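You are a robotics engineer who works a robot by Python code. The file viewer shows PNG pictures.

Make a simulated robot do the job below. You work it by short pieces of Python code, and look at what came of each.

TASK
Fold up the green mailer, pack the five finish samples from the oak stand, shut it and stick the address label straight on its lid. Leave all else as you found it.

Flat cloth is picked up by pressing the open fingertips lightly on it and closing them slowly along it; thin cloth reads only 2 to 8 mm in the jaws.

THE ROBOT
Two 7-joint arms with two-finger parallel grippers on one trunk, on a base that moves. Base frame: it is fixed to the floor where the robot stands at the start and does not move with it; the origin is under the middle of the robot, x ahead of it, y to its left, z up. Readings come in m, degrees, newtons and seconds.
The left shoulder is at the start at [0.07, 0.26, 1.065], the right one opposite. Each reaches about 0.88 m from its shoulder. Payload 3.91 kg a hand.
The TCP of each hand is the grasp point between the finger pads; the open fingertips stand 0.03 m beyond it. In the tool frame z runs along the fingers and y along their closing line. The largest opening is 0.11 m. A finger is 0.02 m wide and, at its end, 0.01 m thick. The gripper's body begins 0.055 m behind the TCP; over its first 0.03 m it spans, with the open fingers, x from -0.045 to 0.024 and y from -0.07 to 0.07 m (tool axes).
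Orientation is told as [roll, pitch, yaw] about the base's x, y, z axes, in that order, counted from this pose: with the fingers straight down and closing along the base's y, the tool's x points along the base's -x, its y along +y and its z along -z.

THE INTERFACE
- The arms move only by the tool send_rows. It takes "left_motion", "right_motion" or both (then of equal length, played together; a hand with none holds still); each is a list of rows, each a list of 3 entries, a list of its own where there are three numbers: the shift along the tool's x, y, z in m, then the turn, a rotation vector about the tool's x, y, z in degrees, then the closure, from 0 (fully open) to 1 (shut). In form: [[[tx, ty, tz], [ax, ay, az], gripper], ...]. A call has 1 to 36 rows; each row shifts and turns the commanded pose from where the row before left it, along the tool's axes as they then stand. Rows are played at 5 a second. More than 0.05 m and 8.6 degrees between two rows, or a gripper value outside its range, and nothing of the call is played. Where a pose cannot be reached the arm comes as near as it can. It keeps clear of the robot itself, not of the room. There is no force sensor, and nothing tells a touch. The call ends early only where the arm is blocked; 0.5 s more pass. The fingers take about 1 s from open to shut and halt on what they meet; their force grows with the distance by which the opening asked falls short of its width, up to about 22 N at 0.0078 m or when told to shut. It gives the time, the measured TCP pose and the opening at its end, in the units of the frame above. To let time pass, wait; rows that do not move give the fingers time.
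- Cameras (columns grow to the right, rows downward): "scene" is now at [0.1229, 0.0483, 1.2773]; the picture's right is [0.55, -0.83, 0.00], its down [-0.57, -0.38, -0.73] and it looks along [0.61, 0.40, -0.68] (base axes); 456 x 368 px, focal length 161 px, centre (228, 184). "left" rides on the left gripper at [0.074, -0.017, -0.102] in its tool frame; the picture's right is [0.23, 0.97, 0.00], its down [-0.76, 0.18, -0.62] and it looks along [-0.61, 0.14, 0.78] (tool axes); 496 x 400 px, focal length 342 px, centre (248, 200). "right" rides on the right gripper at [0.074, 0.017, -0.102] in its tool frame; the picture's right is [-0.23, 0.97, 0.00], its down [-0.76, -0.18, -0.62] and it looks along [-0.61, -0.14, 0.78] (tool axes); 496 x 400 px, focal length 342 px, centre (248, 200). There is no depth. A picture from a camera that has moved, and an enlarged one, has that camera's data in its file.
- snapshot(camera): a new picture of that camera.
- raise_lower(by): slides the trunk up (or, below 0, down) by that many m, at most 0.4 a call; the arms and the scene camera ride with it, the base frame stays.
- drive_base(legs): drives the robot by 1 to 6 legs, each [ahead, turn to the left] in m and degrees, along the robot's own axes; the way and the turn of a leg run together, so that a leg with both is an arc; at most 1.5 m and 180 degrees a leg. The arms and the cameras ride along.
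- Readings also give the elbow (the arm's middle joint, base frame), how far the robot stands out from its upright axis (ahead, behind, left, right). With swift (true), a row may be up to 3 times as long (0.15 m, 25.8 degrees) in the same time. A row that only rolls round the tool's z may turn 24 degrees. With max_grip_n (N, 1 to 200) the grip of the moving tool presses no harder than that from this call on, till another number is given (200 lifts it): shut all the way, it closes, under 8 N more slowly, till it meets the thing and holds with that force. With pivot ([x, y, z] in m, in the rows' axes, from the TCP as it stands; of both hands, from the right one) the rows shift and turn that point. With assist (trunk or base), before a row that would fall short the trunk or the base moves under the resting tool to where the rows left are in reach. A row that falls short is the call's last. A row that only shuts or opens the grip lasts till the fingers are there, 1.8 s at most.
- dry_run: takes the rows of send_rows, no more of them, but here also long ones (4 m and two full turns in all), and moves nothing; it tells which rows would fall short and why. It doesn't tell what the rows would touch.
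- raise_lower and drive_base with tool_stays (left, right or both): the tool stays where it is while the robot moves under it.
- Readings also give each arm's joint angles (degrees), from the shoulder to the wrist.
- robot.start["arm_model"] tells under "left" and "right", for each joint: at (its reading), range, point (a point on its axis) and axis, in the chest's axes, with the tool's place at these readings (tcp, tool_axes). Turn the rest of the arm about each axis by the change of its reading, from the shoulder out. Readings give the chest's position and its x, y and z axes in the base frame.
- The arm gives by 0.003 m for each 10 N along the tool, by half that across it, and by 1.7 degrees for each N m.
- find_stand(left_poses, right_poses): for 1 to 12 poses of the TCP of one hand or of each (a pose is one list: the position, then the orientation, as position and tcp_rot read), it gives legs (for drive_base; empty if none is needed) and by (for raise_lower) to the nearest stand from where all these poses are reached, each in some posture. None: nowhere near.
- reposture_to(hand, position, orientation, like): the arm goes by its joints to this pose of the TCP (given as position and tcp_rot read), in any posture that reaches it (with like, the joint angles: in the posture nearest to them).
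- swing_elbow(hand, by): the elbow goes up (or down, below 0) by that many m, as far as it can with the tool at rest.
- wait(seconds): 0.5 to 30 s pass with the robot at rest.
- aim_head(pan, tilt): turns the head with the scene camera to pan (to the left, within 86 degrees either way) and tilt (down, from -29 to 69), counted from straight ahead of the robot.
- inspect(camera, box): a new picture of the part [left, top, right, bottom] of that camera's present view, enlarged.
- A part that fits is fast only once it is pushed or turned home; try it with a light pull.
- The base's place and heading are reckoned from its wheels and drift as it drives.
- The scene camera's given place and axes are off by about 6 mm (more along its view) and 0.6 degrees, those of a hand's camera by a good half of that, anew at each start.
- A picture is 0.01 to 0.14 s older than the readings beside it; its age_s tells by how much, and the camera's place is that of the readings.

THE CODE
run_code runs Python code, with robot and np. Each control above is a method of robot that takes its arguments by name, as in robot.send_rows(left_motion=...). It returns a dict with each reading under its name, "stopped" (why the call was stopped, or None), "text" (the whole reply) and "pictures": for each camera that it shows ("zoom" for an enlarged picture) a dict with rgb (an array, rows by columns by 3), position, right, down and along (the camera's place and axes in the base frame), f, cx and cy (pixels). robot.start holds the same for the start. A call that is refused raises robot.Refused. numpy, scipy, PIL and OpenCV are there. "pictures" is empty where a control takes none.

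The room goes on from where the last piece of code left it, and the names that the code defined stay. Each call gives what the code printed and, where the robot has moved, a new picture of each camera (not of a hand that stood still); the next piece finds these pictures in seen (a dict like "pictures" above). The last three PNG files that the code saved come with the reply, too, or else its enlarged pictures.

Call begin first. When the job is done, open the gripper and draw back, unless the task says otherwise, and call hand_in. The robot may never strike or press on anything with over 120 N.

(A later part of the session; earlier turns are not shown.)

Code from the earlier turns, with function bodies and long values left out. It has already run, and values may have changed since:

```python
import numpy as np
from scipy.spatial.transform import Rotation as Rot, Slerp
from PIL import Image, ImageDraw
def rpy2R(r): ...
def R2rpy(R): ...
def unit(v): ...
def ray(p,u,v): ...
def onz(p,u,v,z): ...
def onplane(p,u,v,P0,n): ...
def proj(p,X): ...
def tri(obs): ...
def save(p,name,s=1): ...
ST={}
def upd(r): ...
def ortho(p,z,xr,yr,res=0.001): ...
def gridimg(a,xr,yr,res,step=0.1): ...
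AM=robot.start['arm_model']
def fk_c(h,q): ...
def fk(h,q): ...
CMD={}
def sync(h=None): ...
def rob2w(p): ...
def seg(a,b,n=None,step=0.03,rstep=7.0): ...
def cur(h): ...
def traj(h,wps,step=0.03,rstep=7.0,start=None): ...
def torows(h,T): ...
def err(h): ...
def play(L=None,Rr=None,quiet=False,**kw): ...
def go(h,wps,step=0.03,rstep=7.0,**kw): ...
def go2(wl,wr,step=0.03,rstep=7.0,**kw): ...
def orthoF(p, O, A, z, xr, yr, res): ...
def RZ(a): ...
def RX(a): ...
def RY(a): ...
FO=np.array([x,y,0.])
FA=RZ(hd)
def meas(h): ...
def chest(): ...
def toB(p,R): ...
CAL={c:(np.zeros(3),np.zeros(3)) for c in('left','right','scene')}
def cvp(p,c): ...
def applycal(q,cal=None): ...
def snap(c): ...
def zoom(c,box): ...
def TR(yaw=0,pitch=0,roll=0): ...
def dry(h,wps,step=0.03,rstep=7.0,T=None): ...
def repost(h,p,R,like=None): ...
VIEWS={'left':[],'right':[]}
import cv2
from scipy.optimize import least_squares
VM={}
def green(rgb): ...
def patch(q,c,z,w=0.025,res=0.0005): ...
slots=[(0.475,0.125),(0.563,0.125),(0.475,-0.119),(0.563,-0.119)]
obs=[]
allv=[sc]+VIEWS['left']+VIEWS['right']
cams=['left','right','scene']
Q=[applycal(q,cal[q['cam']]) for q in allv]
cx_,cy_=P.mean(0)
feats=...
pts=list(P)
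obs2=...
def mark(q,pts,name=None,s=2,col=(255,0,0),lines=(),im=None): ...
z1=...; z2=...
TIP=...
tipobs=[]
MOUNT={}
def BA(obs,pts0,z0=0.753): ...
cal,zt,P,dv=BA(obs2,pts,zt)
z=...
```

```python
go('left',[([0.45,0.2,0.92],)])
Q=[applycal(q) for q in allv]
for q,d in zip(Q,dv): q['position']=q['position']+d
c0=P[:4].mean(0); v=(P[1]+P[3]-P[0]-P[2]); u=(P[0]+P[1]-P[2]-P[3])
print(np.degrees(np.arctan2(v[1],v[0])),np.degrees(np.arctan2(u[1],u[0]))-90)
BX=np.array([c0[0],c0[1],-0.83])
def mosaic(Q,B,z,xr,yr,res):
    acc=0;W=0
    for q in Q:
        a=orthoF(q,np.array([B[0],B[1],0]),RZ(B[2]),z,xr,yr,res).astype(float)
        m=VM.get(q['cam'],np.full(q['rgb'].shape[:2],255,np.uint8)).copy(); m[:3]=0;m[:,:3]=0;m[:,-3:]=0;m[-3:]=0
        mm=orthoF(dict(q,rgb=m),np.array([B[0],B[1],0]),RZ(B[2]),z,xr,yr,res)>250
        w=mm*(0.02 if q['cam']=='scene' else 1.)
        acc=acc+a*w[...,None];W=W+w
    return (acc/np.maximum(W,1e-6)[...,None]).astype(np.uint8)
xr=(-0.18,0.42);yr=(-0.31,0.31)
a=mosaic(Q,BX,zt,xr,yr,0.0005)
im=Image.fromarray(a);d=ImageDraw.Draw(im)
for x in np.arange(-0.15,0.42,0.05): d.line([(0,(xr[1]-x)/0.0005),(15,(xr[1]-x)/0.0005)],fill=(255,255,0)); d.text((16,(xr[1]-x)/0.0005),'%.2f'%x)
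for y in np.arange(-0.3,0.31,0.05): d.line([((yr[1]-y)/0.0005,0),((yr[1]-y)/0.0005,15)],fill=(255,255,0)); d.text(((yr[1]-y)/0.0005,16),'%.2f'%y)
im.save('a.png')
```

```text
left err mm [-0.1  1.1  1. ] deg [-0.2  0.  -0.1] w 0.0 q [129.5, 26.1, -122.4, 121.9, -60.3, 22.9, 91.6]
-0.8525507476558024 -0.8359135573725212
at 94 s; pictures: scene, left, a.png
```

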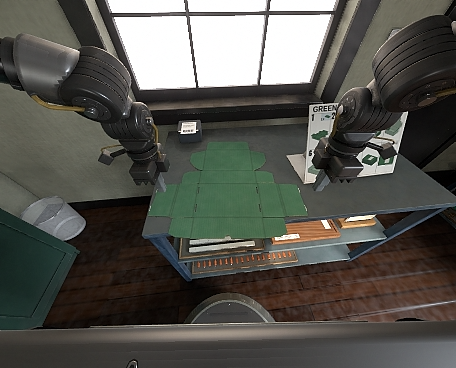

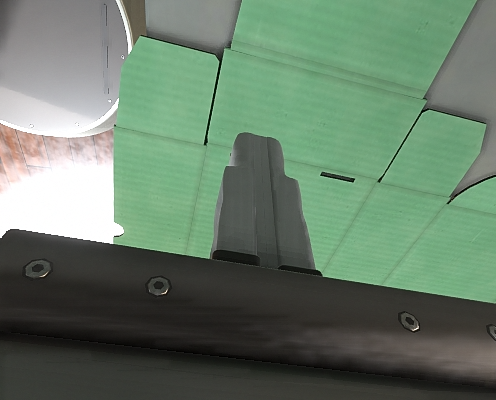

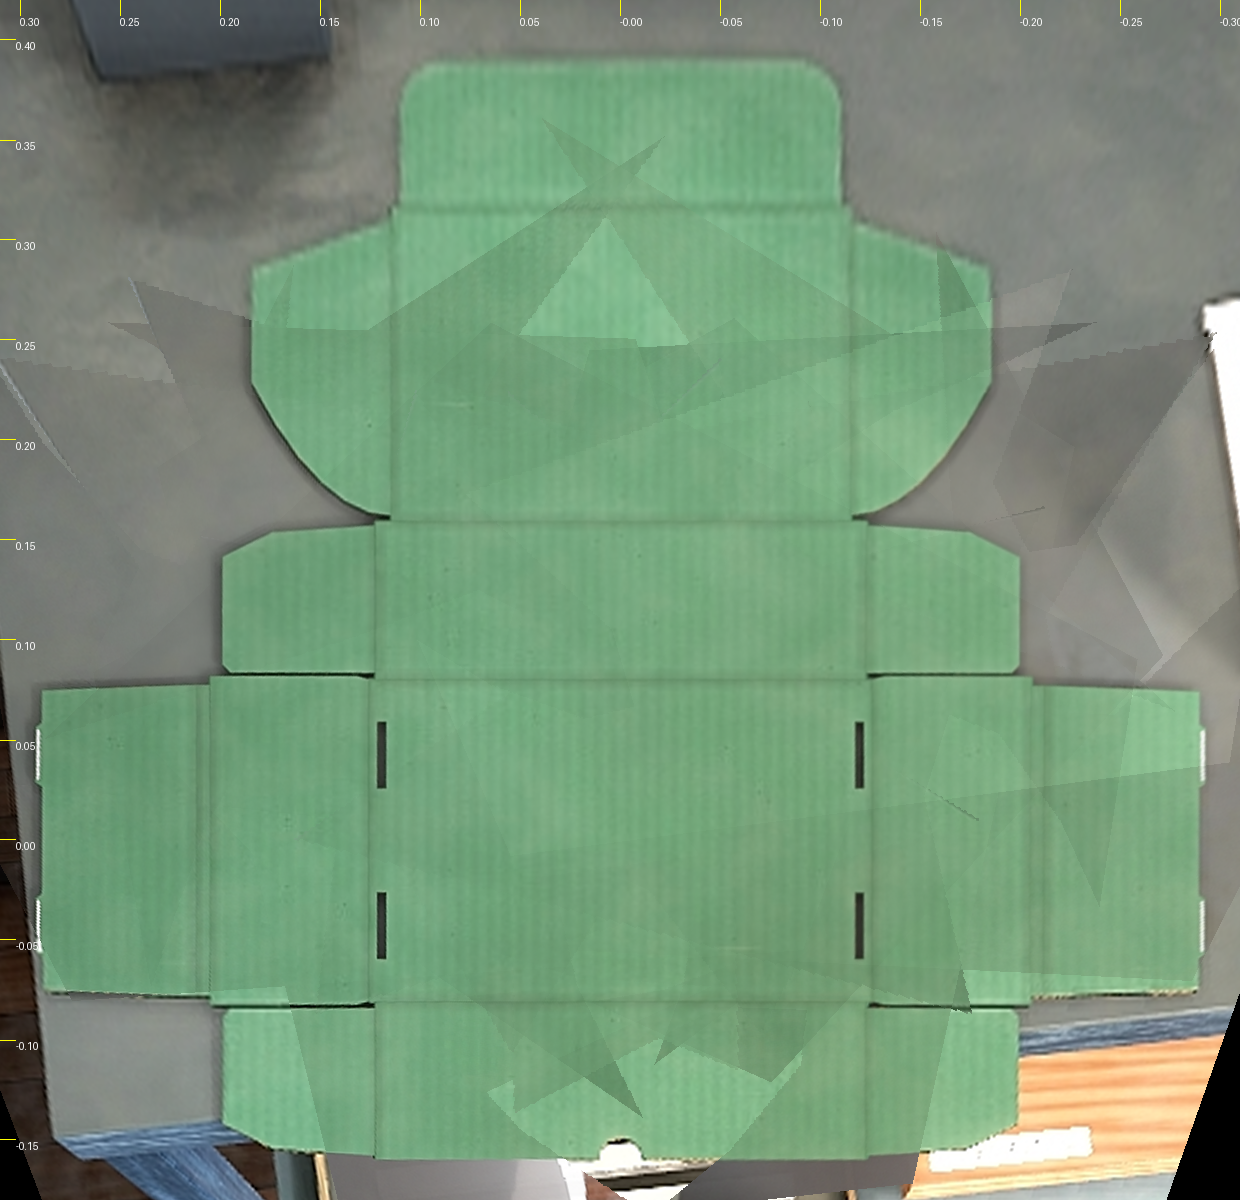

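```python
src7=r'''
import cv2
from matplotlib.path import Path as _P
'''
try:
    exec(src7); print('mpl ok')
except Exception as e: print(e)
src7=r'''
import cv2
a_=0.0805;b_=0.1257;Hh=0.079;TH=0.003;Z0=0.761;ZTAB=0.7595
PAN={}
def addp(n,par,h0,out,poly): PAN[n]=dict(par=par,h0=np.array([*h0,0.]) if h0 else None,out=np.array([*out,0.]) if out else None,poly=np.array(poly,float))
addp('base',None,None,None,[(-a_,-b_),(a_,-b_),(a_,b_),(-a_,b_)])
for n,s in(('F',-1),('B',1)):
    addp(n,'base',(s*a_,0),(s,0),[(s*a_,-.1225),(s*(a_+Hh),-.1225),(s*(a_+Hh),.1225),(s*a_,.1225)])
    for m,t in(('L',1),('R',-1)):
        addp('e'+n+m,n,(s*a_,t*.1225),(0,t),[(s*.0835,t*.1225),(s*.157,t*.1225),(s*.1535,t*.174),(s*.1415,t*.1987),(s*.0875,t*.1987),(s*.0835,t*.195)])
for m,t in(('L',1),('R',-1)):
    addp('o'+m,'base',(0,t*b_),(0,t),[(-.082,t*b_),(.082,t*b_),(.082,t*.205),(-.082,t*.205)])
    addp('t'+m,'o'+m,(0,t*.205),(0,t),[(-.077,t*.205),(.077,t*.205),(.077,t*.211),(-.077,t*.211)])
    addp('i'+m,'t'+m,(0,t*.211),(0,t),[(-.077,t*.211),(.077,t*.211),(.0745,t*.289),(-.0745,t*.289)])
addp('lid','B',(.1595,0),(1,0),[(.1595,-.1145),(.316,-.1145),(.316,.1145),(.1595,.1145)])
addp('tuck','lid',(.316,0),(1,0),[(.316,-.1098),(.372,-.1098),(.385,-.104),(.39,-.092),(.39,.092),(.385,.104),(.372,.1098),(.316,.1098)])
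for m,t in(('L',1),('R',-1)):
    addp('w'+m,'lid',(.1595,t*.1145),(0,t),[(.162,t*.1145),(.309,t*.1145),(.285,t*.1848),(.229,t*.1848),(.205,t*.172),(.185,t*.156),(.171,t*.139),(.164,t*.126)])
ANG={n:0. for n in PAN}
def boxT(B):
    R=RZ(B[2])
    if len(B)>3: R=R@RY(B[4])@RX(B[5])
    return R,np.array([B[0],B[1],Z0+(B[3] if len(B)>3 else 0)])
def panT(ang=None,B=None):
    A=dict(ANG); A.update(ang or {}); B=BX if B is None else B
    T={'base':boxT(B)}
    for n,p in PAN.items():
        if n=='base': continue
        R,t=T[p['par']]; Rh=Rot.from_rotvec(np.cross(p['out'],[0,0,1.])*np.radians(A[n])).as_matrix()
        T[n]=(R@Rh,t+R@(p['h0']-Rh@p['h0']))
    return T
def ppt(n,X,Y,h=0,ang=None,B=None):
    R,t=panT(ang,B)[n]; return R@np.array([X,Y,h])+t
def bw(X,Y,h=0,B=None):
    R,t=boxT(BX if B is None else B); return R@np.array([X,Y,h])+t
def bd(v,B=None): return boxT(BX if B is None else B)[0]@np.array(v,float)
def wb(p,B=None):
    R,t=boxT(BX if B is None else B); return R.T@(np.array(p)-t)
def wire(ang=None,B=None,names=None):
    T=panT(ang,B); L=[]
    for n,p in PAN.items():
        if names and n not in names: continue
        R,t=T[n]; V=[R@np.array([x,y,0])+t for x,y in p['poly']]
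        L+=[[V[i],V[(i+1)%len(V)]] for i in range(len(V))]
    return L
def TD(z,xh):
    z=unit(z); x=np.array(xh,float); x=unit(x-z*(x@z)); return np.stack([x,np.cross(z,x),z],1)
def boxpts(lo,hi,d):
    g=[np.linspace(l,h,max(2,int(np.ceil((h-l)/d))+1)) for l,h in zip(lo,hi)]
    X=np.stack(np.meshgrid(*g,indexing='ij'),-1).reshape(-1,3)
    return X[(np.isclose(X,lo)|np.isclose(X,hi)).any(1)]
_GC={}
def gcloud(h,g):
    key=(h,round(g,2))
    if key in _GC: return _GC[key]
    w=0.055*(1-key[1]); P=[];lab=[]
    def add(X,l): P.append(X); lab.extend([l]*len(X))
    for s in(1,-1):
        for lo,hi in(((-.01,w,.004),(.01,w+.01,.03)),((-.01,w,-.047),(.01,w+.014,.004)),((-.012,w,-.056),(.012,w+.018,-.047))):
            add(boxpts(lo,hi,.002)*[1,s,1],'f+' if s>0 else 'f-')
    add(boxpts((-.024,-.07,-.12),(.024,.07,-.055),.004),'body')
    add(boxpts((-.045,-.03,-.12),(-.024,.03,-.068),.004),'bulge')
    cy=-.017 if h=='left' else .017
    add(boxpts((.058,cy-.022,-.14),(.105,cy+.022,-.088),.005),'cam')
    t=np.linspace(0,2*np.pi,40,endpoint=False)
    add(np.array([[r*np.cos(a),r*np.sin(a),z] for z,r in[(-.12,.042),(-.135,.042),(-.15,.045),(-.165,.05),(-.18,.055),(-.2,.055),(-.22,.055),(-.24,.055)] for a in t]),'wrist')
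    _GC[key]=(np.vstack(P),np.array(lab)); return _GC[key]
def polysd(poly,XY):
    # signed distance to a convex polygon, below 0 inside (lower bound outside corners)
    e=np.roll(poly,-1,0)-poly; nrm=np.stack([e[:,1],-e[:,0]],1); nrm/=np.linalg.norm(nrm,axis=1)[:,None]
    if ((poly.mean(0)-poly[0])@nrm[0])>0: nrm=-nrm
    return (XY@nrm.T-(poly*nrm).sum(1)).max(1)
def clear(h,p,R,g,ang=None,B=None,lim=0.006):
    X,lab=gcloud(h,g); W=X@R.T+p; T=panT(ang,B); out={}
    for n,(Rp,t) in T.items():
        Lc=(W-t)@Rp; s=np.maximum(polysd(PAN[n]['poly'],Lc[:,:2]),0); d=np.hypot(s,Lc[:,2])-TH/2
        k=d.argmin()
        if d[k]<lim: out[n]=(round(float(d[k])*1000,1),str(lab[k]))
    k=W[:,2].argmin()
    if W[k,2]-ZTAB<lim: out['table']=(round(float(W[k,2]-ZTAB)*1000,1),str(lab[k]))
    return out
def touch(h,n,XY,R,g=1.0,ang=None,B=None,side=-1,ref=(0,0,0.03),gap=0.):
    # TCP at which the hand just touches panel n on its outer (-1) or inner (+1) face, with tool point ref over flat point XY
    Rp,t=panT(ang,B)[n]; nrm=Rp[:,2]*side
    p=Rp@np.array([XY[0],XY[1],0])+t-R@np.array(ref)
    X,lab=gcloud(h,g); Lc=(X@R.T+p-t)@Rp; m=polysd(PAN[n]['poly'],Lc[:,:2])<0.0005
    if not m.any(): return p
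    return p+nrm*(TH/2+gap-(Lc[m,2]*side).min())
def handgap(pl,Rl,gl,pr,Rr,gr):
    from scipy.spatial import cKDTree
    A,la=gcloud('left',gl);Bq,lb=gcloud('right',gr)
    d,i=cKDTree(A[::3]@Rl.T+pl).query(Bq[::3]@Rr.T+pr); k=d.argmin(); return round(float(d[k])*1000),str(la[::3][i[k]]),str(lb[::3][k])
def tip(p,R): return np.array(p)-R[:,2]*0.03
def show(name='a.png',box=(135,100,325,255),ang=None,B=None,s=2.5,names=None,pts=(),c='scene'):
    q=zoom(c,box) if box else snap(c); mark(q,pts,name,s,lines=wire(ang,B,names) if names!=[] else ()); return q
'''
exec(src7)
RF=TD([0.62,0.35,-0.70],[0,0,1])
RH=TD([0,-0.15,-1],[1,0,0])
ph=tip(bw(0.03,0.03,0.0),RH)
wps=[]
for th in [0,15,30,45,60,75,90,105,120]:
    p=touch('right','F',(-0.142,-0.06),RF,1.0,{'F':th}); wps.append((p,RF))
    print(th,wb(p+RF[:,2]*0.03),clear('right',p,RF,1.0,{'F':th}),handgap(ph,RH,0,p,RF,1))
dry('right',[(wps[0][0]+[-0.03,-0.02,0.08],RF),(wps[0][0]+[-0.03,-0.02,-0.01],RF)]+wps)
dry('left',[(ph+[0,0,0.05],RH),(ph,RH)])
q=show()
```

```text
No module named 'matplotlib'
0 [-0.142  -0.06   -0.1889] {'F': (-0.0, 'cam'), 'eFR': (4.7, 'cam'), 'table': (-194.6, 'f+')} (171, 'f+', 'cam')
15 [-0.1478 -0.06   -0.0134] {'F': (-0.4, 'f+'), 'table': (-19.0, 'f+')} (162, 'f+', 'f+')
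30 [-0.1451 -0.06    0.0112] {'F': (-0.0, 'f+'), 'table': (5.5, 'f+')} (159, 'f+', 'f+')
45 [-0.1351 -0.06    0.0324] {'F': (0.0, 'f+')} (149, 'f+', 'f+')
60 [-0.124  -0.06    0.0459] {'F': (0.0, 'f+')} (135, 'bulge', 'f-')
75 [-0.11   -0.06    0.0558] {'F': (-0.0, 'f+')} (120, 'body', 'f+')
90 [-0.0931 -0.06    0.0615] {'F': (-0.0, 'f+')} (103, 'body', 'f+')
105 [-0.0746 -0.06    0.0621] {'F': (0.0, 'f+')} (87, 'body', 'f+')
120 [-0.0563 -0.06    0.057 ] {'F': (-0.0, 'f+')} (75, 'f+', 'f+')
right dry: right hand would fall short: row 6, 7, 8, 9, 10, 11, 12, 13, 15, 17 (row 6: joint 3, 4 at its end (1 is at the shoulder); short by 0.019 m and 7.0 degrees; another posture of the arm reaches the last pose; with assist the robot looks for a place from which the rows are in reach)
left dry: every row is in reach
at 94 s; pictures: scene, a.png
```

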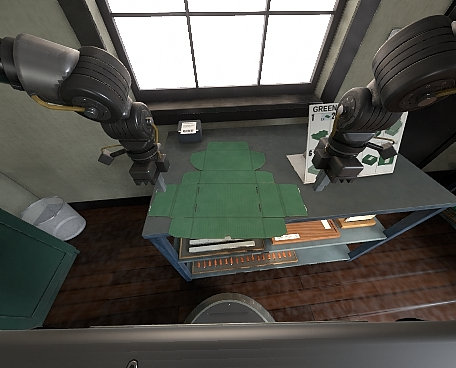

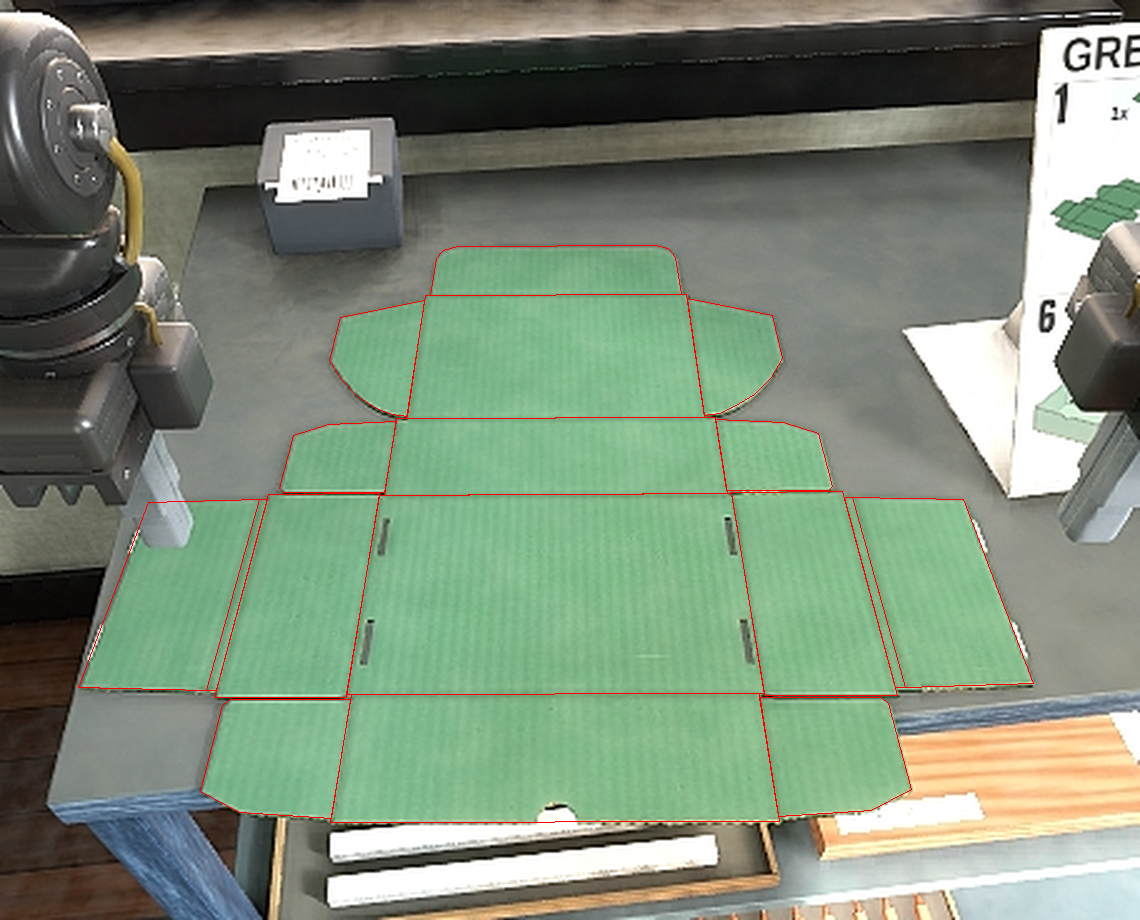

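```python
src7=src7.replace("m=polysd(PAN[n]['poly'],Lc[:,:2])<0.0005","m=(polysd(PAN[n]['poly'],Lc[:,:2])<0.0005)&(X[:,2]>-0.03)")
exec(src7)
def lift(by):
    z0=ST['chest position'][2]
    r=upd(robot.raise_lower(by=by))
    for h in CMD: CMD[h]=(CMD[h][0]+[0,0,by],CMD[h][1]); print(h,err(h))
    print(ST['chest position'],r['stopped'])
lift(0.13)
r=upd(robot.aim_head(pan=0,tilt=52))
RF=TD([0.55,0.42,-0.72],[0,0,1])
wps=[(touch('right','F',(-0.142,-0.06),RF,1.0,{'F':th}),RF) for th in range(0,121,10)]
print(wb(wps[0][0]+RF[:,2]*0.03))
dry('right',[(wps[0][0]+[-0.03,-0.02,0.08],RF),(wps[0][0]+[-0.03,-0.02,-0.01],RF)]+wps)
dry('left',[(ph+[0,0,0.05],RH),(ph,RH)])
```

```text
left (array([-0.    , -0.0004,  0.    ]), array([-0.2   ,  0.0002, -0.1   ]))
right (array([-0.0003,  0.0012,  0.0005]), array([ 0.2   , -0.1   , -0.0002]))
[0.8603, -0.3043, 1.1937] None
[-0.142  -0.06   -0.0512]
right dry: right hand would fall short: row 6, 7, 8, 9, 10, 11, 12, 13, 14, 15, 16, 19 (row 6: joint 3, 4 at its end (1 is at the shoulder); short by 0.015 m and 6.0 degrees; another posture of the arm reaches the last pose; with assist the robot looks for a place from which the rows are in reach)
left dry: every row is in reach
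at 98 s; pictures: scene, right, left
```

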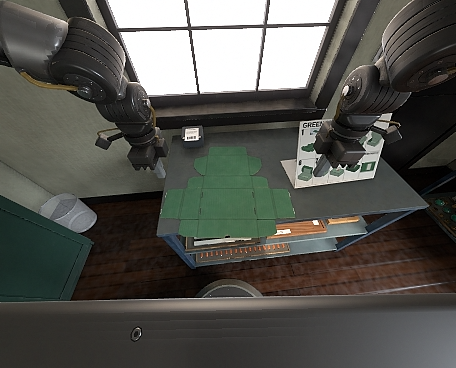

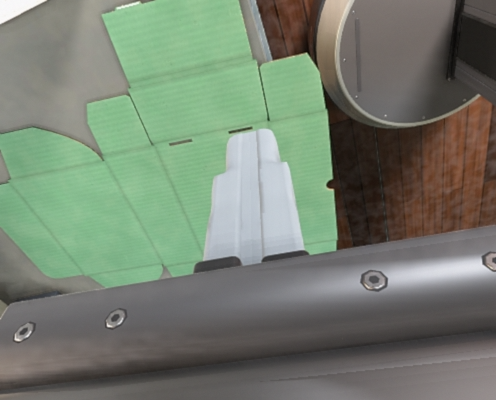

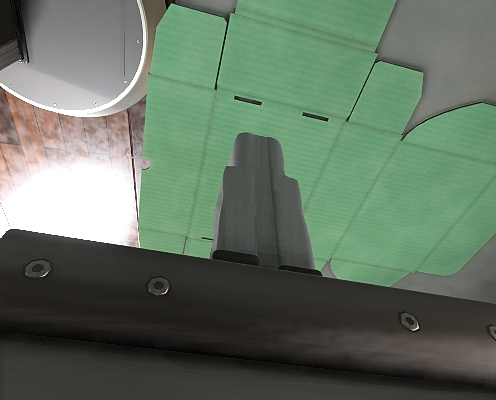

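```python
src8=r'''
LIM=np.array(AM['left']['range'])
def ik(h,p,R,q0,dz=0.,dx=0.,it=60,center=0.0):
    c,C=chest(); c=c+np.array([dx,0,dz]); pc=C.T@(np.array(p)-c); Rc=C.T@R; q=np.array(q0,float)
    mid=LIM.mean(1); half=(LIM[:,1]-LIM[:,0])/2
    for k in range(it):
        t,Rt,pts,ax=fk_c(h,q)
        e=np.r_[pc-t,0.2*Rot.from_matrix(Rc@Rt.T).as_rotvec()]
        J=np.vstack([np.cross(ax,t-pts).T,0.2*ax.T])
        free=np.ones(7)
        for _ in range(3):
            Jw=J*free; Jp=Jw.T@np.linalg.inv(Jw@Jw.T+1e-4*np.eye(6)); dq=Jp@e
            if center and k<it-8:
                u=(q-mid)/half; dq=dq-free*((np.eye(7)-Jp@Jw)@(center*u**7))
            bad=((q<=LIM[:,0])&(dq<0))|((q>=LIM[:,1])&(dq>0))
            if not bad.any(): break
            free[bad]=0
        dq=np.degrees(dq); dq*=min(1,20/max(1e-9,np.abs(dq).max()))
        q=np.clip(q+dq,LIM[:,0],LIM[:,1])
        if np.linalg.norm(e)<2e-4 and not center: break
    t,Rt,pts,ax=fk_c(h,q); e=np.linalg.norm(np.r_[pc-t,0.2*Rot.from_matrix(Rc@Rt.T).as_rotvec()])
    return q,e,c+pts@C.T
def margin(q): return float(np.minimum(q-LIM[:,0],LIM[:,1]-q).min())
SEEDS=[[120,10,-120,100,-60,25,0],[120,10,-120,100,-60,25,120],[120,10,-120,100,-60,25,-120],[30,30,-40,90,0,0,0],[0,20,0,90,0,40,0],[60,50,-80,100,-30,30,0],[20,40,-30,100,40,-40,0],[60,20,-60,90,-60,-40,100],[60,20,-60,90,60,-40,-100],[10,40,-20,90,-60,60,100],[10,40,-20,90,60,60,-100]]
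def iks(h,p,R,dz=0.,dx=0.,pr=True):
    out=[]
    for s in SEEDS:
        q,e,pts=ik(h,p,R,s,dz,dx,center=0.3)
        if e<0.001 and not any(np.abs(q-o[0]).max()<15 for o in out): out.append((q,pts))
    out.sort(key=lambda o:-margin(o[0]))
    if pr:
        for q,pts in out: print('  ',np.round(q),'m',round(margin(q)),'elbow',np.round(pts[3],2))
    return out
'''
exec(src8)
for d in ([0.55,0.42,-0.72],[0.7,0,-0.7],[0.5,0,-0.86],[0.2,0.7,-0.68]):
    R=TD(d,[0,0,1]); p=tip(bw(-0.15,-0.07,-0.02),R)
    print(d); iks('right',p,R)
```

```text
[0.55, 0.42, -0.72]
   [  21.   37.  -89.  130.   33.  -64. -157.] m 14 elbow [ 0.19 -0.46  0.89]
   [  75.   -7. -146.  130.  -81.  -88.   29.] m 1 elbow [ 0.42 -0.2   1.07]
[0.7, 0, -0.7]
   [-24. -13. -45. 124.  67. -39. 133.] m 10 elbow [-0.05 -0.15  0.85]
   [  33.   20.  -91.  125.  -40. -109.  -51.] m 6 elbow [ 0.27 -0.36  0.89]
[0.5, 0, -0.86]
   [  18.   20.  -69.  127.  -17. -104.  -93.] m 11 elbow [ 0.19 -0.36  0.85]
   [   6.   13.  -49.  127.  -42. -105.  -89.] m 10 elbow [ 0.13 -0.32  0.82]
[0.2, 0.7, -0.68]
   [  33.   46.  -76.  122.  -29.  -27. -130.] m 22 elbow [ 0.23 -0.51  0.96]
   [  44.   47.  -91.  123.  -20.  -27. -128.] m 21 elbow [ 0.27 -0.51  0.99]
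at 98 s; pictures: none, as the robot has not moved
```

```python
reps=[((-0.15,-0.07,-0.02),(0.6,0.2,-0.75),(0,0,1)),((-0.15,-0.07,-0.02),(0.6,0.2,-0.75),(0,-1,0.2)),((-0.05,-0.07,0.06),(0.6,0.2,-0.75),(0,0,1)),
((0,-0.2,0.01),(0,0.7,-0.7),(0,0,1)),((0,-0.2,0.01),(0,0.7,-0.7),(1,0,0)),((0.15,-0.08,0.02),(-0.3,0.7,-0.6),(0,0,1)),((0.12,-0.08,0.03),(-0.4,0.3,-0.85),(0,-1,0)),((0,-0.09,0.02),(0,-0.4,-0.9),(1,0,0)),((0,0.09,0.02),(0,0.4,-0.9),(1,0,0)),((0.12,-0.05,0.25),(0,0,-1),(0,-1,0))]
import time
t0=time.time()
for dx in(0,-0.06,-0.12):
  for dz in(-0.2,-0.1,0,0.1):
    row=[]
    for tp,d,xh in reps:
        R=TD(d,xh); p=tip(bw(*tp),R); best=-1
        for s in SEEDS[:3]:
            q,e,pts=ik('right',p,R,s,dz,dx,it=30,center=0.3)
            if e<0.001: best=max(best,margin(q))
        row.append(int(best))
    print(dx,dz,row)
print(time.time()-t0)
```

```text
0 -0.2 [-1, -1, 0, 35, 35, 19, -1, 10, 27, -1]
0 -0.1 [-1, -1, 4, 41, 41, 16, -1, 9, 27, 9]
0 0 [14, -1, 10, 37, 47, -1, -1, 7, 26, 14]
0 0.1 [2, 2, 28, 32, 48, -1, -1, 5, 23, 14]
-0.06 -0.2 [-1, -1, 12, 40, 40, -1, -1, 7, 24, -1]
-0.06 -0.1 [1, 1, 15, 41, 41, -1, -1, 6, 23, -1]
-0.06 0 [1, 0, 21, 35, 45, -1, -1, 4, 21, -1]
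-0.06 0.1 [19, 14, 36, 31, 43, -1, -1, -1, 15, -1]
-0.12 -0.2 [6, 6, 22, 38, 37, -1, -1, -1, 17, -1]
-0.12 -0.1 [13, 13, 23, 37, 39, -1, -1, -1, 16, -1]
-0.12 0 [28, 28, 33, 32, 42, -1, -1, -1, 11, -1]
-0.12 0.1 [35, 34, 46, 26, 28, -1, -1, -1, -1, -1]
8.306660413742065
at 98 s; pictures: none, as the robot has not moved
```

```python
def robpose():
    x,y,a=ST['robot x, y, heading']; return FA.T@(np.array([x,y,0])-FO),a-np.degrees(np.arctan2(FA[1,0],FA[0,0]))
def resync(n=1):
    for h in CMD:
        p,R=meas(h); p2,R2,_=fk(h,ST[h+'_joint angles']); CMD[h]=((p+p2)/2,R)
def drive(legs,**kw):
    r=upd(robot.drive_base(legs=legs,**kw)); upd(robot.wait(seconds=0.5)); resync(); print('robot',robpose(),r['stopped']); return r
drive([[-0.11,0]])
r=upd(robot.aim_head(pan=0,tilt=50))
RF=TD([0.68,0.15,-0.70],[0,0,1])
def fw(th): return touch('right','F',(-0.152+0.010*min(1,th/40),-0.06),RF,1.0,{'F':th})
wps=[(fw(th),RF) for th in range(0,121,10)]
print(wb(wps[0][0]+RF[:,2]*0.03))
dry('right',[(wps[0][0]+[-0.03,-0.01,0.12],RF),(wps[0][0]+[-0.03,-0.01,-0.005],RF)]+wps)
RH=TD([0.15,-0.15,-1],[1,0,0]); ph=tip(bw(0.035,0.03,0.0),RH)
dry('left',[(ph+[0,0,0.05],RH),(ph,RH)])
q=show(box=(150,110,310,240))
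```

```text
robot (array([-0.1138, -0.0003,  0.    ]), np.float64(-0.09999999999999432)) None
[-0.152 -0.06  -0.027]
right dry: right hand would fall short: row 16, 18 (row 16: joint 2, 5 at its end (1 is at the shoulder); short by 0.016 m and 7.0 degrees; another posture of the arm reaches the last pose; with assist the robot looks for a place from which the rows are in reach)
left dry: every row is in reach
at 101 s; pictures: scene, right, left, a.png
```

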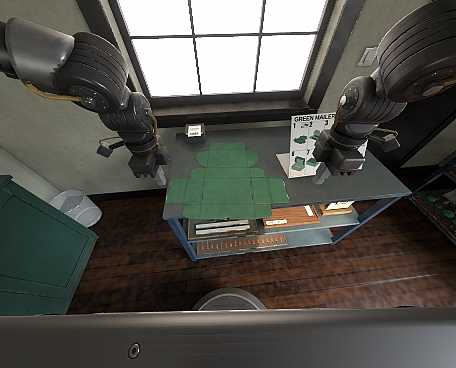

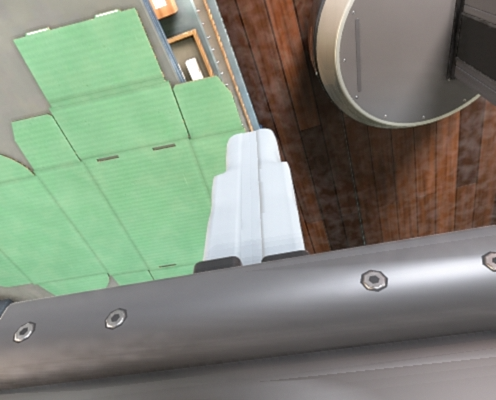

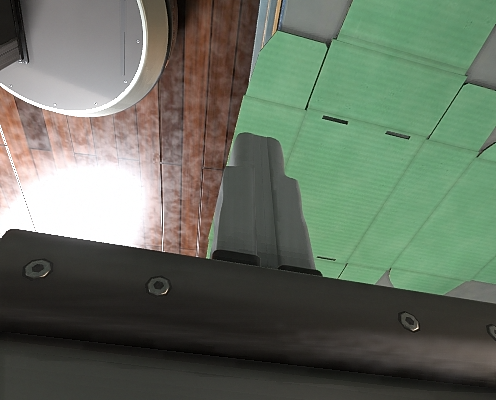

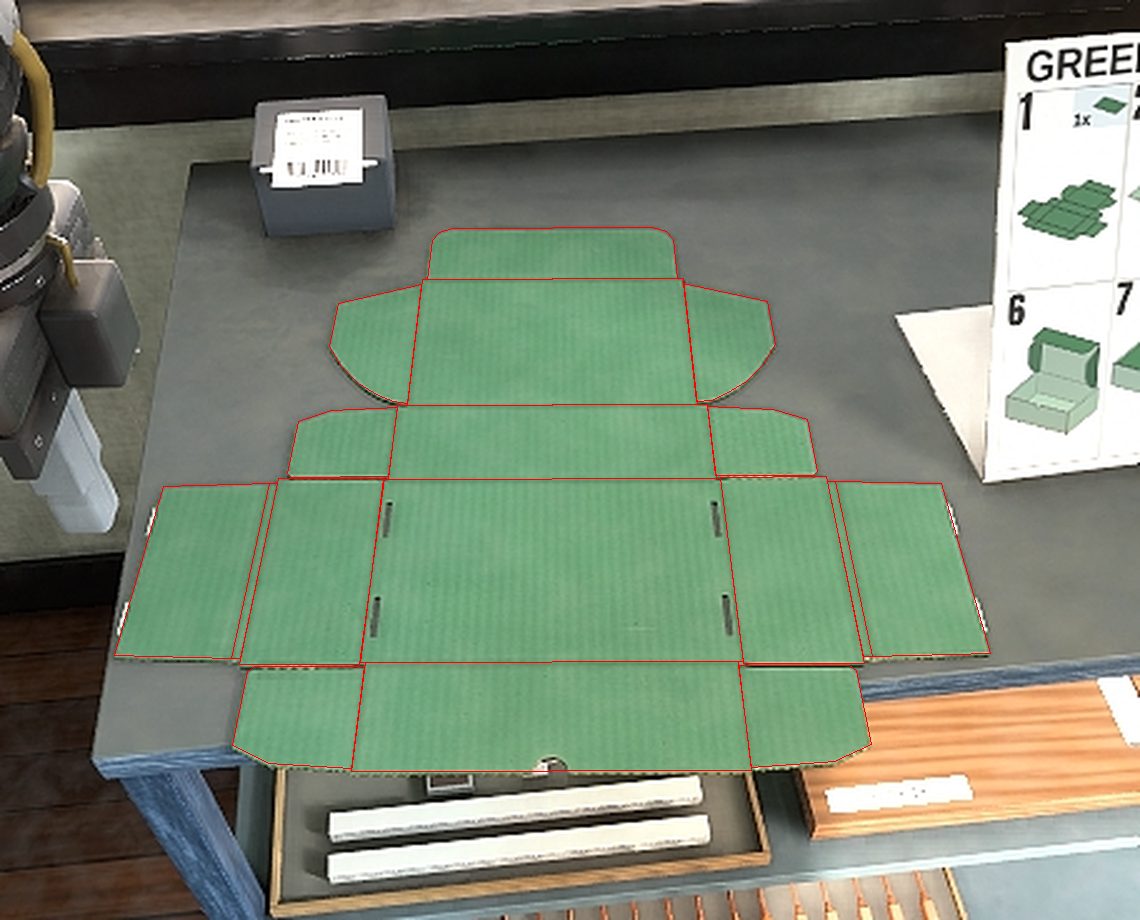

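```python
def simq(h,T,q=None,center=0.15,pr=False,dx=0,dz=0):
    q=np.array(ST[h+'_joint angles'],float) if q is None else q; mm=999;em=0
    for p,R,g in T:
        q,e,pts=ik(h,p,R,q,dz,dx,it=11 if center else 8,center=center); mm=min(mm,margin(q)); em=max(em,e)
        if pr: print(np.round(q),round(e,4))
    return round(mm),round(em,4),np.round(q)
for d in([0.68,0.15,-0.70],[0.6,0.0,-0.8],[0.55,0.2,-0.8],[0.5,0.4,-0.75],[0.45,0.15,-0.88]):
    RF=TD(d,[0,0,1])
    wps=[(fw(th),RF) for th in range(0,121,10)]
    W=[(wps[0][0]+[-0.03,-0.01,0.12],RF),(wps[0][0]+[-0.03,-0.01,-0.005],RF)]+wps
    print(d,wb(wps[0][0]+RF[:,2]*0.03),simq('right',traj('right',W)))
    dry('right',W)
```

```text
[0.68, 0.15, -0.7] [-0.152 -0.06  -0.027] (0, np.float64(0.0107), array([  86.,   12., -117.,  110.,  -56.,  -58.,  -11.]))
right dry: right hand would fall short: row 16, 18 (row 16: joint 2, 5 at its end (1 is at the shoulder); short by 0.016 m and 7.0 degrees; another posture of the arm reaches the last pose; with assist the robot looks for a place from which the rows are in reach)
[0.6, 0.0, -0.8] [-0.152  -0.06   -0.0283] (4, np.float64(0.0), array([  92.,    2., -121.,  104.,  -67.,  -41.,   13.]))
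right dry: every row is in reach
[0.55, 0.2, -0.8] [-0.152  -0.06   -0.0363] (3, np.float64(0.0), array([  82.,   19., -106.,  108.,  -57.,  -46.,  -30.]))
right dry: every row is in reach
[0.5, 0.4, -0.75] [-0.152  -0.06   -0.0412] (0, np.float64(0.0), array([ 65.,  31., -85., 109., -47., -42., -75.]))
right dry: every row is in reach
[0.45, 0.15, -0.88] [-0.152  -0.06   -0.0464] (7, np.float64(0.0), array([  87.,   15., -108.,  104.,  -61.,  -34.,  -24.]))
right dry: every row is in reach
at 101 s; pictures: scene
```

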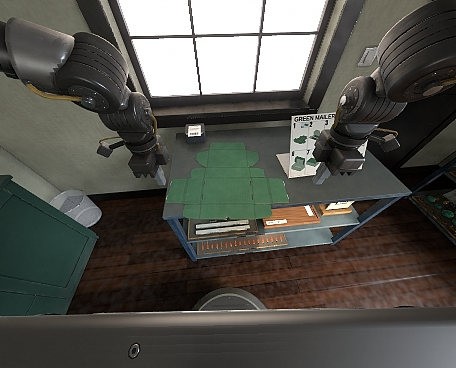

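```python
RF=TD([0.6,0,-0.8],[0,0,1])
RH=TD([0.1,0,-1],[1,0,0])
def presspose(h,X,Y,R,g,depth=0.003): return touch(h,'base',(X,Y),R,g,side=1,gap=-depth)
ph=presspose('left',0.035,0.02,RH,0.1)
p0=fw(0)
go2([(ph+[0,0,0.06],RH,0.1)],[(p0+[-0.035,0,0.12],RF,1.0),(p0+[-0.035,0,-0.005],RF)])
go('left',[(ph+[0,0,0.01],),(ph,None,None,3)])
go('right',[(p0+[0,0,-0.005],RF)]+[(fw(th),RF) for th in range(0,91,5)])
q1=show('a.png',box=(170,130,290,230),ang={'F':90},s=2)
go('right',[(fw(th),RF) for th in range(85,44,-5)]+[(fw(45)+[-0.04,0,0.02],)])
q2=show('b.png',box=(170,130,290,230),ang={'F':60},s=2)
```

```text
left err mm [-0.5 -0.5  2.3] deg [ 0.3 -0.2  0.1] w 0.0987 q [92.9, -12.8, -128.7, 44.9, -59.3, 23.5, -24.7]
right err mm [ 0.2 -0.2 -1.7] deg [ 0.2 -0.2  0.2] w 0.0 q [83.5, -18.2, -141.7, 113.6, -77.3, -50.8, 55.4]
left err mm [1.4 1.3 3.7] deg [ 0.1 -0.2 -0.1] w 0.0984 q [83.9, -16.2, -131.2, 32.3, -57.7, 23.6, -30.3]
right err mm [-0.7  0.1 -0.5] deg [0.2 0.1 0.2] w 0.0 q [95.3, -2.0, -125.4, 111.7, -70.2, -41.5, 26.5]
right err mm [-1.5  0.  -0.3] deg [ 0.3 -0.1  0.1] w 0.0 q [96.2, -16.9, -134.0, 124.2, -79.6, -43.0, 58.9]
at 114 s; pictures: scene, right, left, a.png, b.png
```

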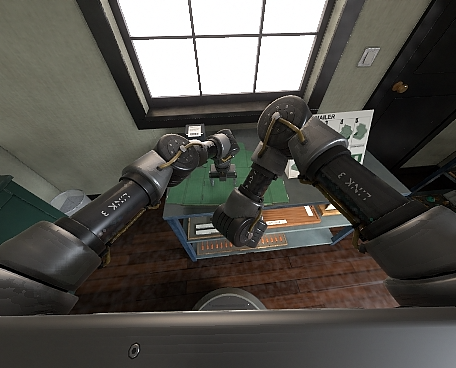

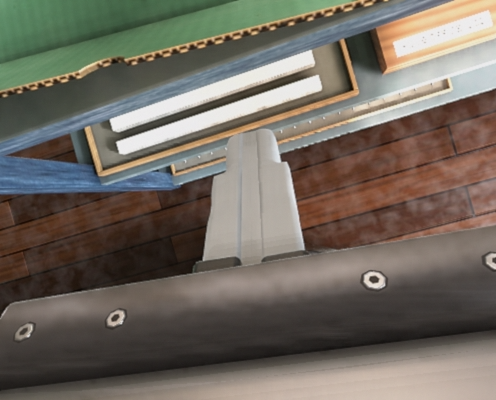

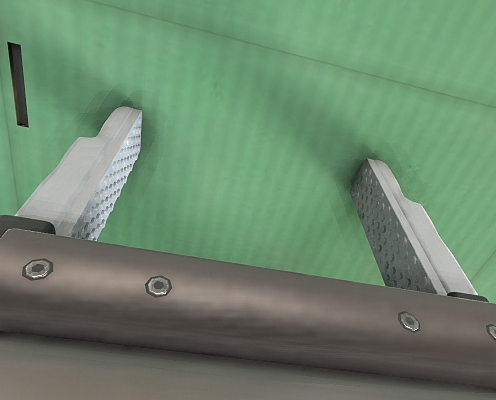

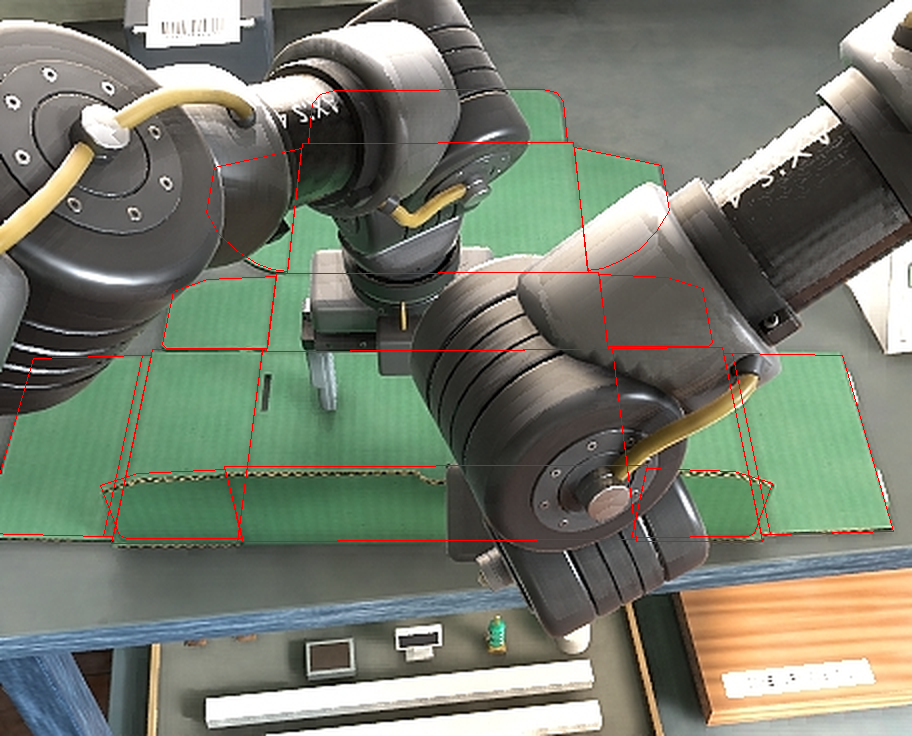

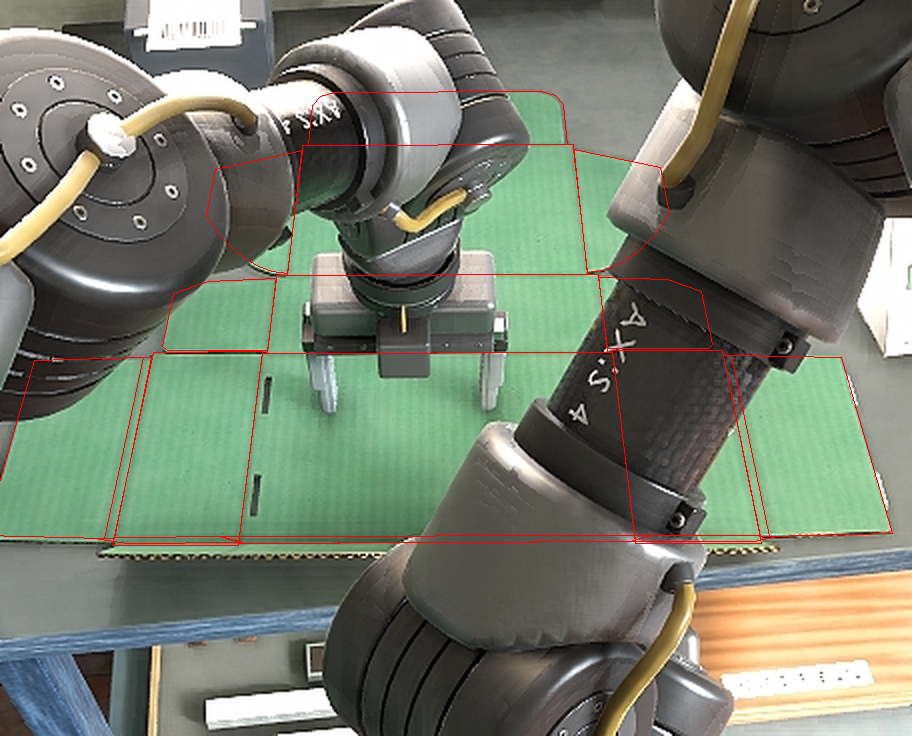

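```python
def fitang(obs,names,pose=False,s=2,ang0=None,B0=None):
    A=dict(ANG);A.update(ang0 or {});B0=np.array(BX if B0 is None else B0,float)
    k=len(B0) if pose=='full' else (3 if pose else 0)
    def un(x):
        a=dict(A);a.update(zip(names,x[:len(names)]));B=B0.copy();B[:k]+=x[len(names):]*np.array([.001,.001,1,.001,1,1])[:k];return a,B
    def res(x):
        a,B=un(x);return np.concatenate([proj(q,ppt(n,*XY,ang=a,B=B))-np.array(uv)/s for q,n,XY,uv in obs])
    r=least_squares(res,np.r_[[A[n] for n in names],np.zeros(k)]); a,B=un(r.x)
    print({n:round(float(a[n]),1) for n in names},B,'res',np.round(r.fun*s,1)); return {n:float(a[n]) for n in names},B
fitang([(q1,'eFL',(-.1415,.1987),(103,489)),(q1,'F',(-.1595,.1225),(226,472))],['F'],ang0={'F':80})
fitang([(q2,'eFL',(-.1415,.1987),(100,556))],['F'],ang0={'F':60})
for th in (110,125): print(clear('right',fw(th),RF,1.,{'F':th}),handgap(*cur('left'),fw(th),RF,1.))
go('right',[(fw(th),RF) for th in range(50,126,5)])
q1=show('a.png',box=(170,130,290,230),ang={'F':125},s=2)
go('right',[(fw(th),RF) for th in range(120,64,-5)]+[(fw(65)+[-0.02,0,0.01],)])
q2=show('b.png',box=(170,130,290,230),ang={'F':90},s=2)
```

```text
{'F': 87.7} [ 0.5075  0.0009 -0.83  ] res [-3.4 -0.3 -2.1 -0.6]
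{'F': 50.6} [ 0.5075  0.0009 -0.83  ] res [-5.6  0. ]
{'F': (0.0, 'f+')} (47, 'wrist', 'cam')
{'F': (-0.0, 'f+')} (35, 'wrist', 'cam')
right err mm [-1.8 -0.6  0.5] deg [0.2 0.1 0.1] w 0.0 q [95.8, 0.1, -127.4, 104.1, -60.6, -38.8, 14.2]
right err mm [ 0.2  0.5 -0.6] deg [ 0.4 -0.   0.2] w 0.0 q [96.7, -9.4, -129.9, 119.2, -75.4, -42.5, 44.0]
at 121 s; pictures: scene, right, a.png, b.png
```

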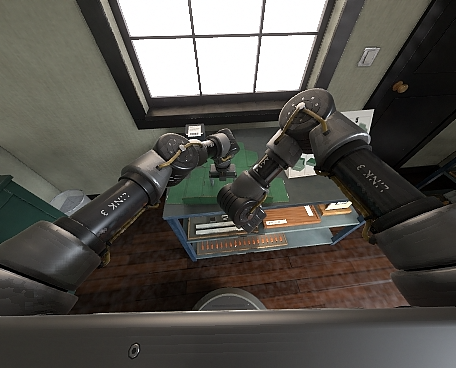

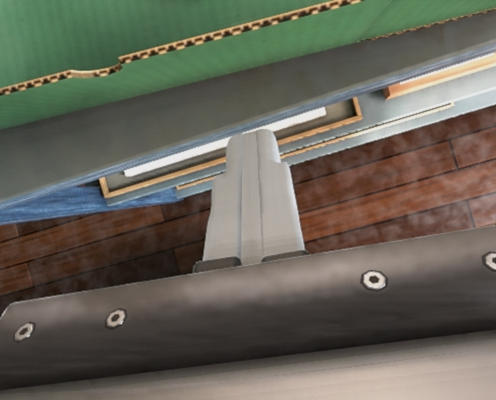

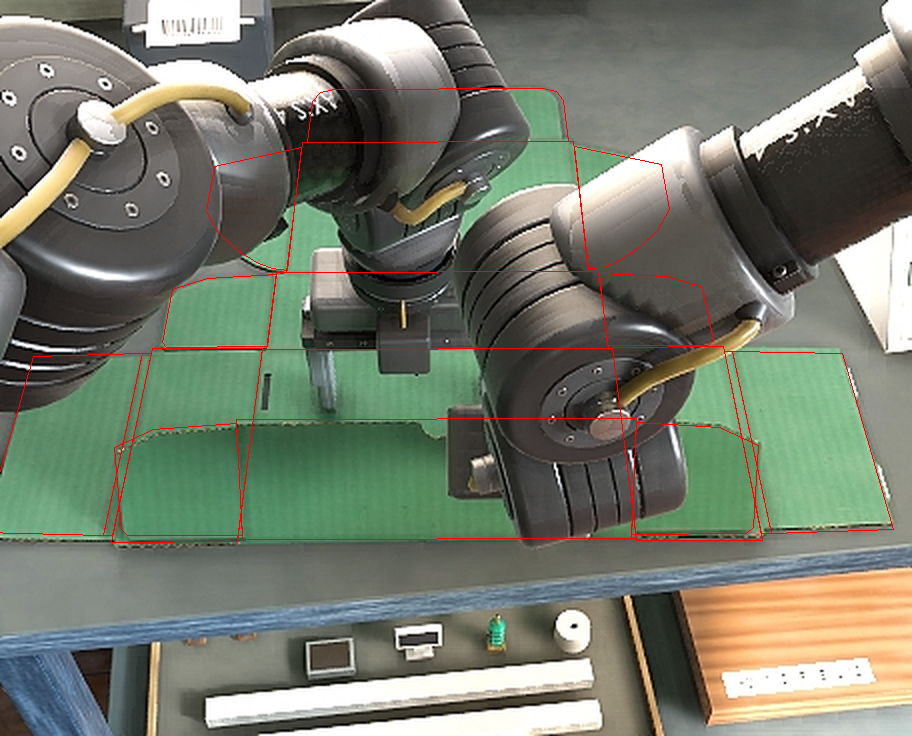

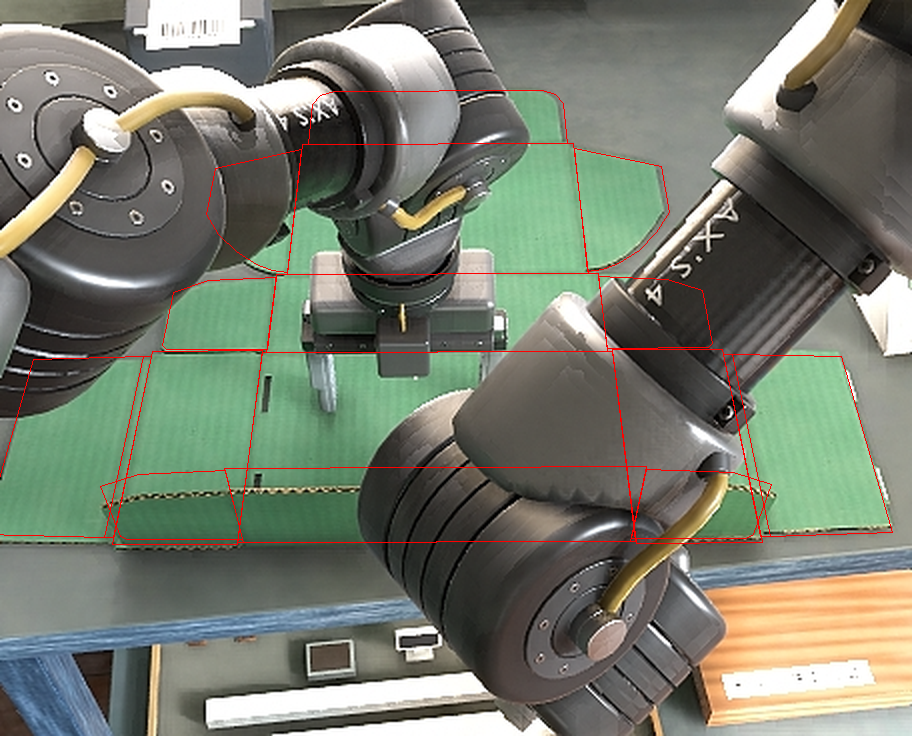

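```python
print(clear('right',fw(140),RF,1.,{'F':140}),handgap(*cur('left'),fw(140),RF,1.))
go('right',[(fw(th),RF) for th in range(70,141,5)])
go('right',[(fw(th),RF) for th in range(135,74,-5)]+[(fw(75)+[-0.02,0,0.01],),(fw(75)+[-0.02,-0.02,0.08],)])
go('right',[([0.36,-0.3,0.98],TD([0.1,0.1,-1],[0.5,-1,0]))])
q2=show('b.png',box=(170,130,290,230),ang={'F':90},s=2)
```

```text
{'F': (0.0, 'f+')} (31, 'wrist', 'cam')
right err mm [-2.2  0.1  3.1] deg [ 0.2 -0.2  0.2] w 0.0 q [93.5, 1.6, -125.9, 100.5, -59.2, -39.4, 8.8]
right err mm [-0.7  0.5  0.7] deg [ 0.2 -0.   0.1] w 0.0 q [109.5, -5.0, -126.8, 127.7, -71.9, -35.0, 42.8]
right err mm [-1.7  0.6 -2.1] deg [ 0.1 -0.1 -0.1] w 0.0 q [118.9, 47.1, -123.1, 121.8, -63.1, 7.0, 45.5]
at 131 s; pictures: scene, right, b.png
```

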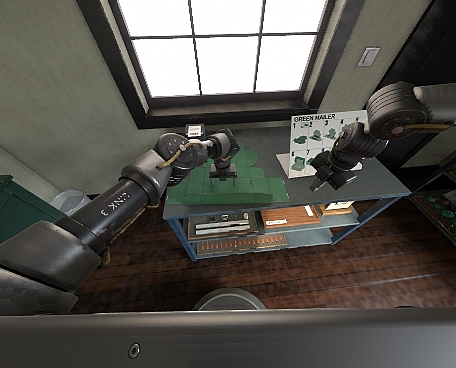

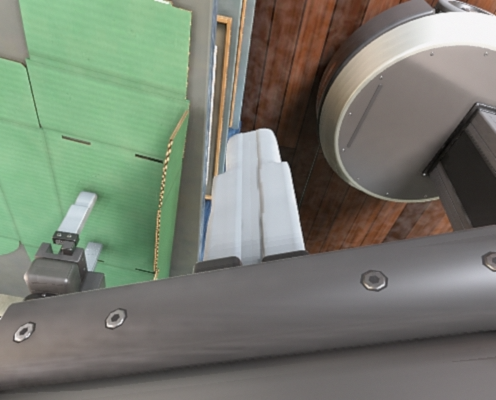

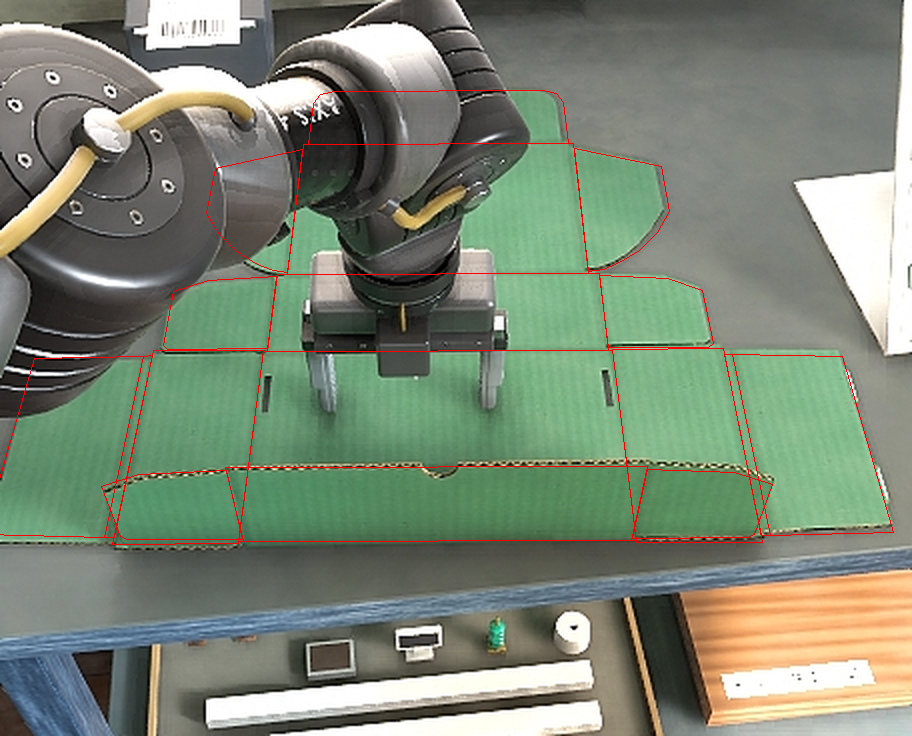

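```python
ANG['F']=91.
SL=[(-0.0426,0.1195),(0.0426,0.1195),(-0.0426,-0.1195),(0.0426,-0.1195)]
def findslots(q,B,w=0.035):
    out=[]
    g0=green(q['rgb']); res=0.0005
    for c in SL:
        xs=c[0]+np.arange(-w,w+1e-9,res); ys=c[1]+np.arange(-w*0.6,w*0.6+1e-9,res)
        X,Y=np.meshgrid(xs,ys,indexing='ij'); R,t=boxT(B); Wd=np.stack([X,Y,0*X],-1)@R.T+t; D=Wd-q['position']; zz=D@q['along']
        U=(q['cx']+q['f']*(D@q['right'])/zz-0.5).astype(np.float32); V=(q['cy']+q['f']*(D@q['down'])/zz-0.5).astype(np.float32)
        g=cv2.remap(g0,U,V,cv2.INTER_LINEAR)
        n,lab,st,cen=cv2.connectedComponentsWithStats((g<0.55).astype(np.uint8))
        for k in range(1,n):
            if 56<st[k,3]<76 and 4<st[k,2]<20 and st[k,0]>0 and st[k,1]>0 and st[k,0]+st[k,2]<g.shape[1] and st[k,1]+st[k,3]<g.shape[0]:
                mk=cv2.dilate((lab==k).astype(np.uint8),np.ones((5,5)))>0; ww=(1-g)*mk
                out.append((c,(Wd*ww[...,None]).sum((0,1))/ww.sum()))
    return out
def locate(qs,B=None):
    B=np.array(BX if B is None else B,float); o=sum([findslots(q,B) for q in qs],[])
    if len(o)<2: print('slots found',len(o)); return B
    r=least_squares(lambda x:np.concatenate([(bw(*c,0,B=x)-P)[:2]*1000 for c,P in o]),B[:3],x_scale=[.001,.001,1])
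    print('box',r.x,'n',len(o),'res',np.round(r.fun,1)); return r.x
def zbox(B=None,m=0.2,h=0.05):
    q=dict(snap('scene')); P=np.array([proj(q,bw(x,y,z,B)) for x in(-m*0.6,m*0.6) for y in(-m,m) for z in(0,h)])
    lo=np.maximum(P.min(0),0);hi=np.minimum(P.max(0),[456,368]); return [*lo,*hi]
p,R,g=cur('left')
go('left',[(p+[-0.03,0,0],)],step=0.005)
q=zoom('scene',zbox(m=0.22)); B=locate([q],BX+[-0.03,0,0.6]); mark(q,[],'a.png',2,lines=wire(B=B))
```

```text
left err mm [2.2 0.3 2.9] deg [ 0.  -0.5  0.2] w 0.0987 q [86.2, -9.9, -123.2, 49.6, -59.2, 11.7, -24.3]
box [ 0.4912 -0.0001  0.2107] n 2 res [-0.   0.3  0.  -0.3]
at 133 s; pictures: scene, left, a.png
```

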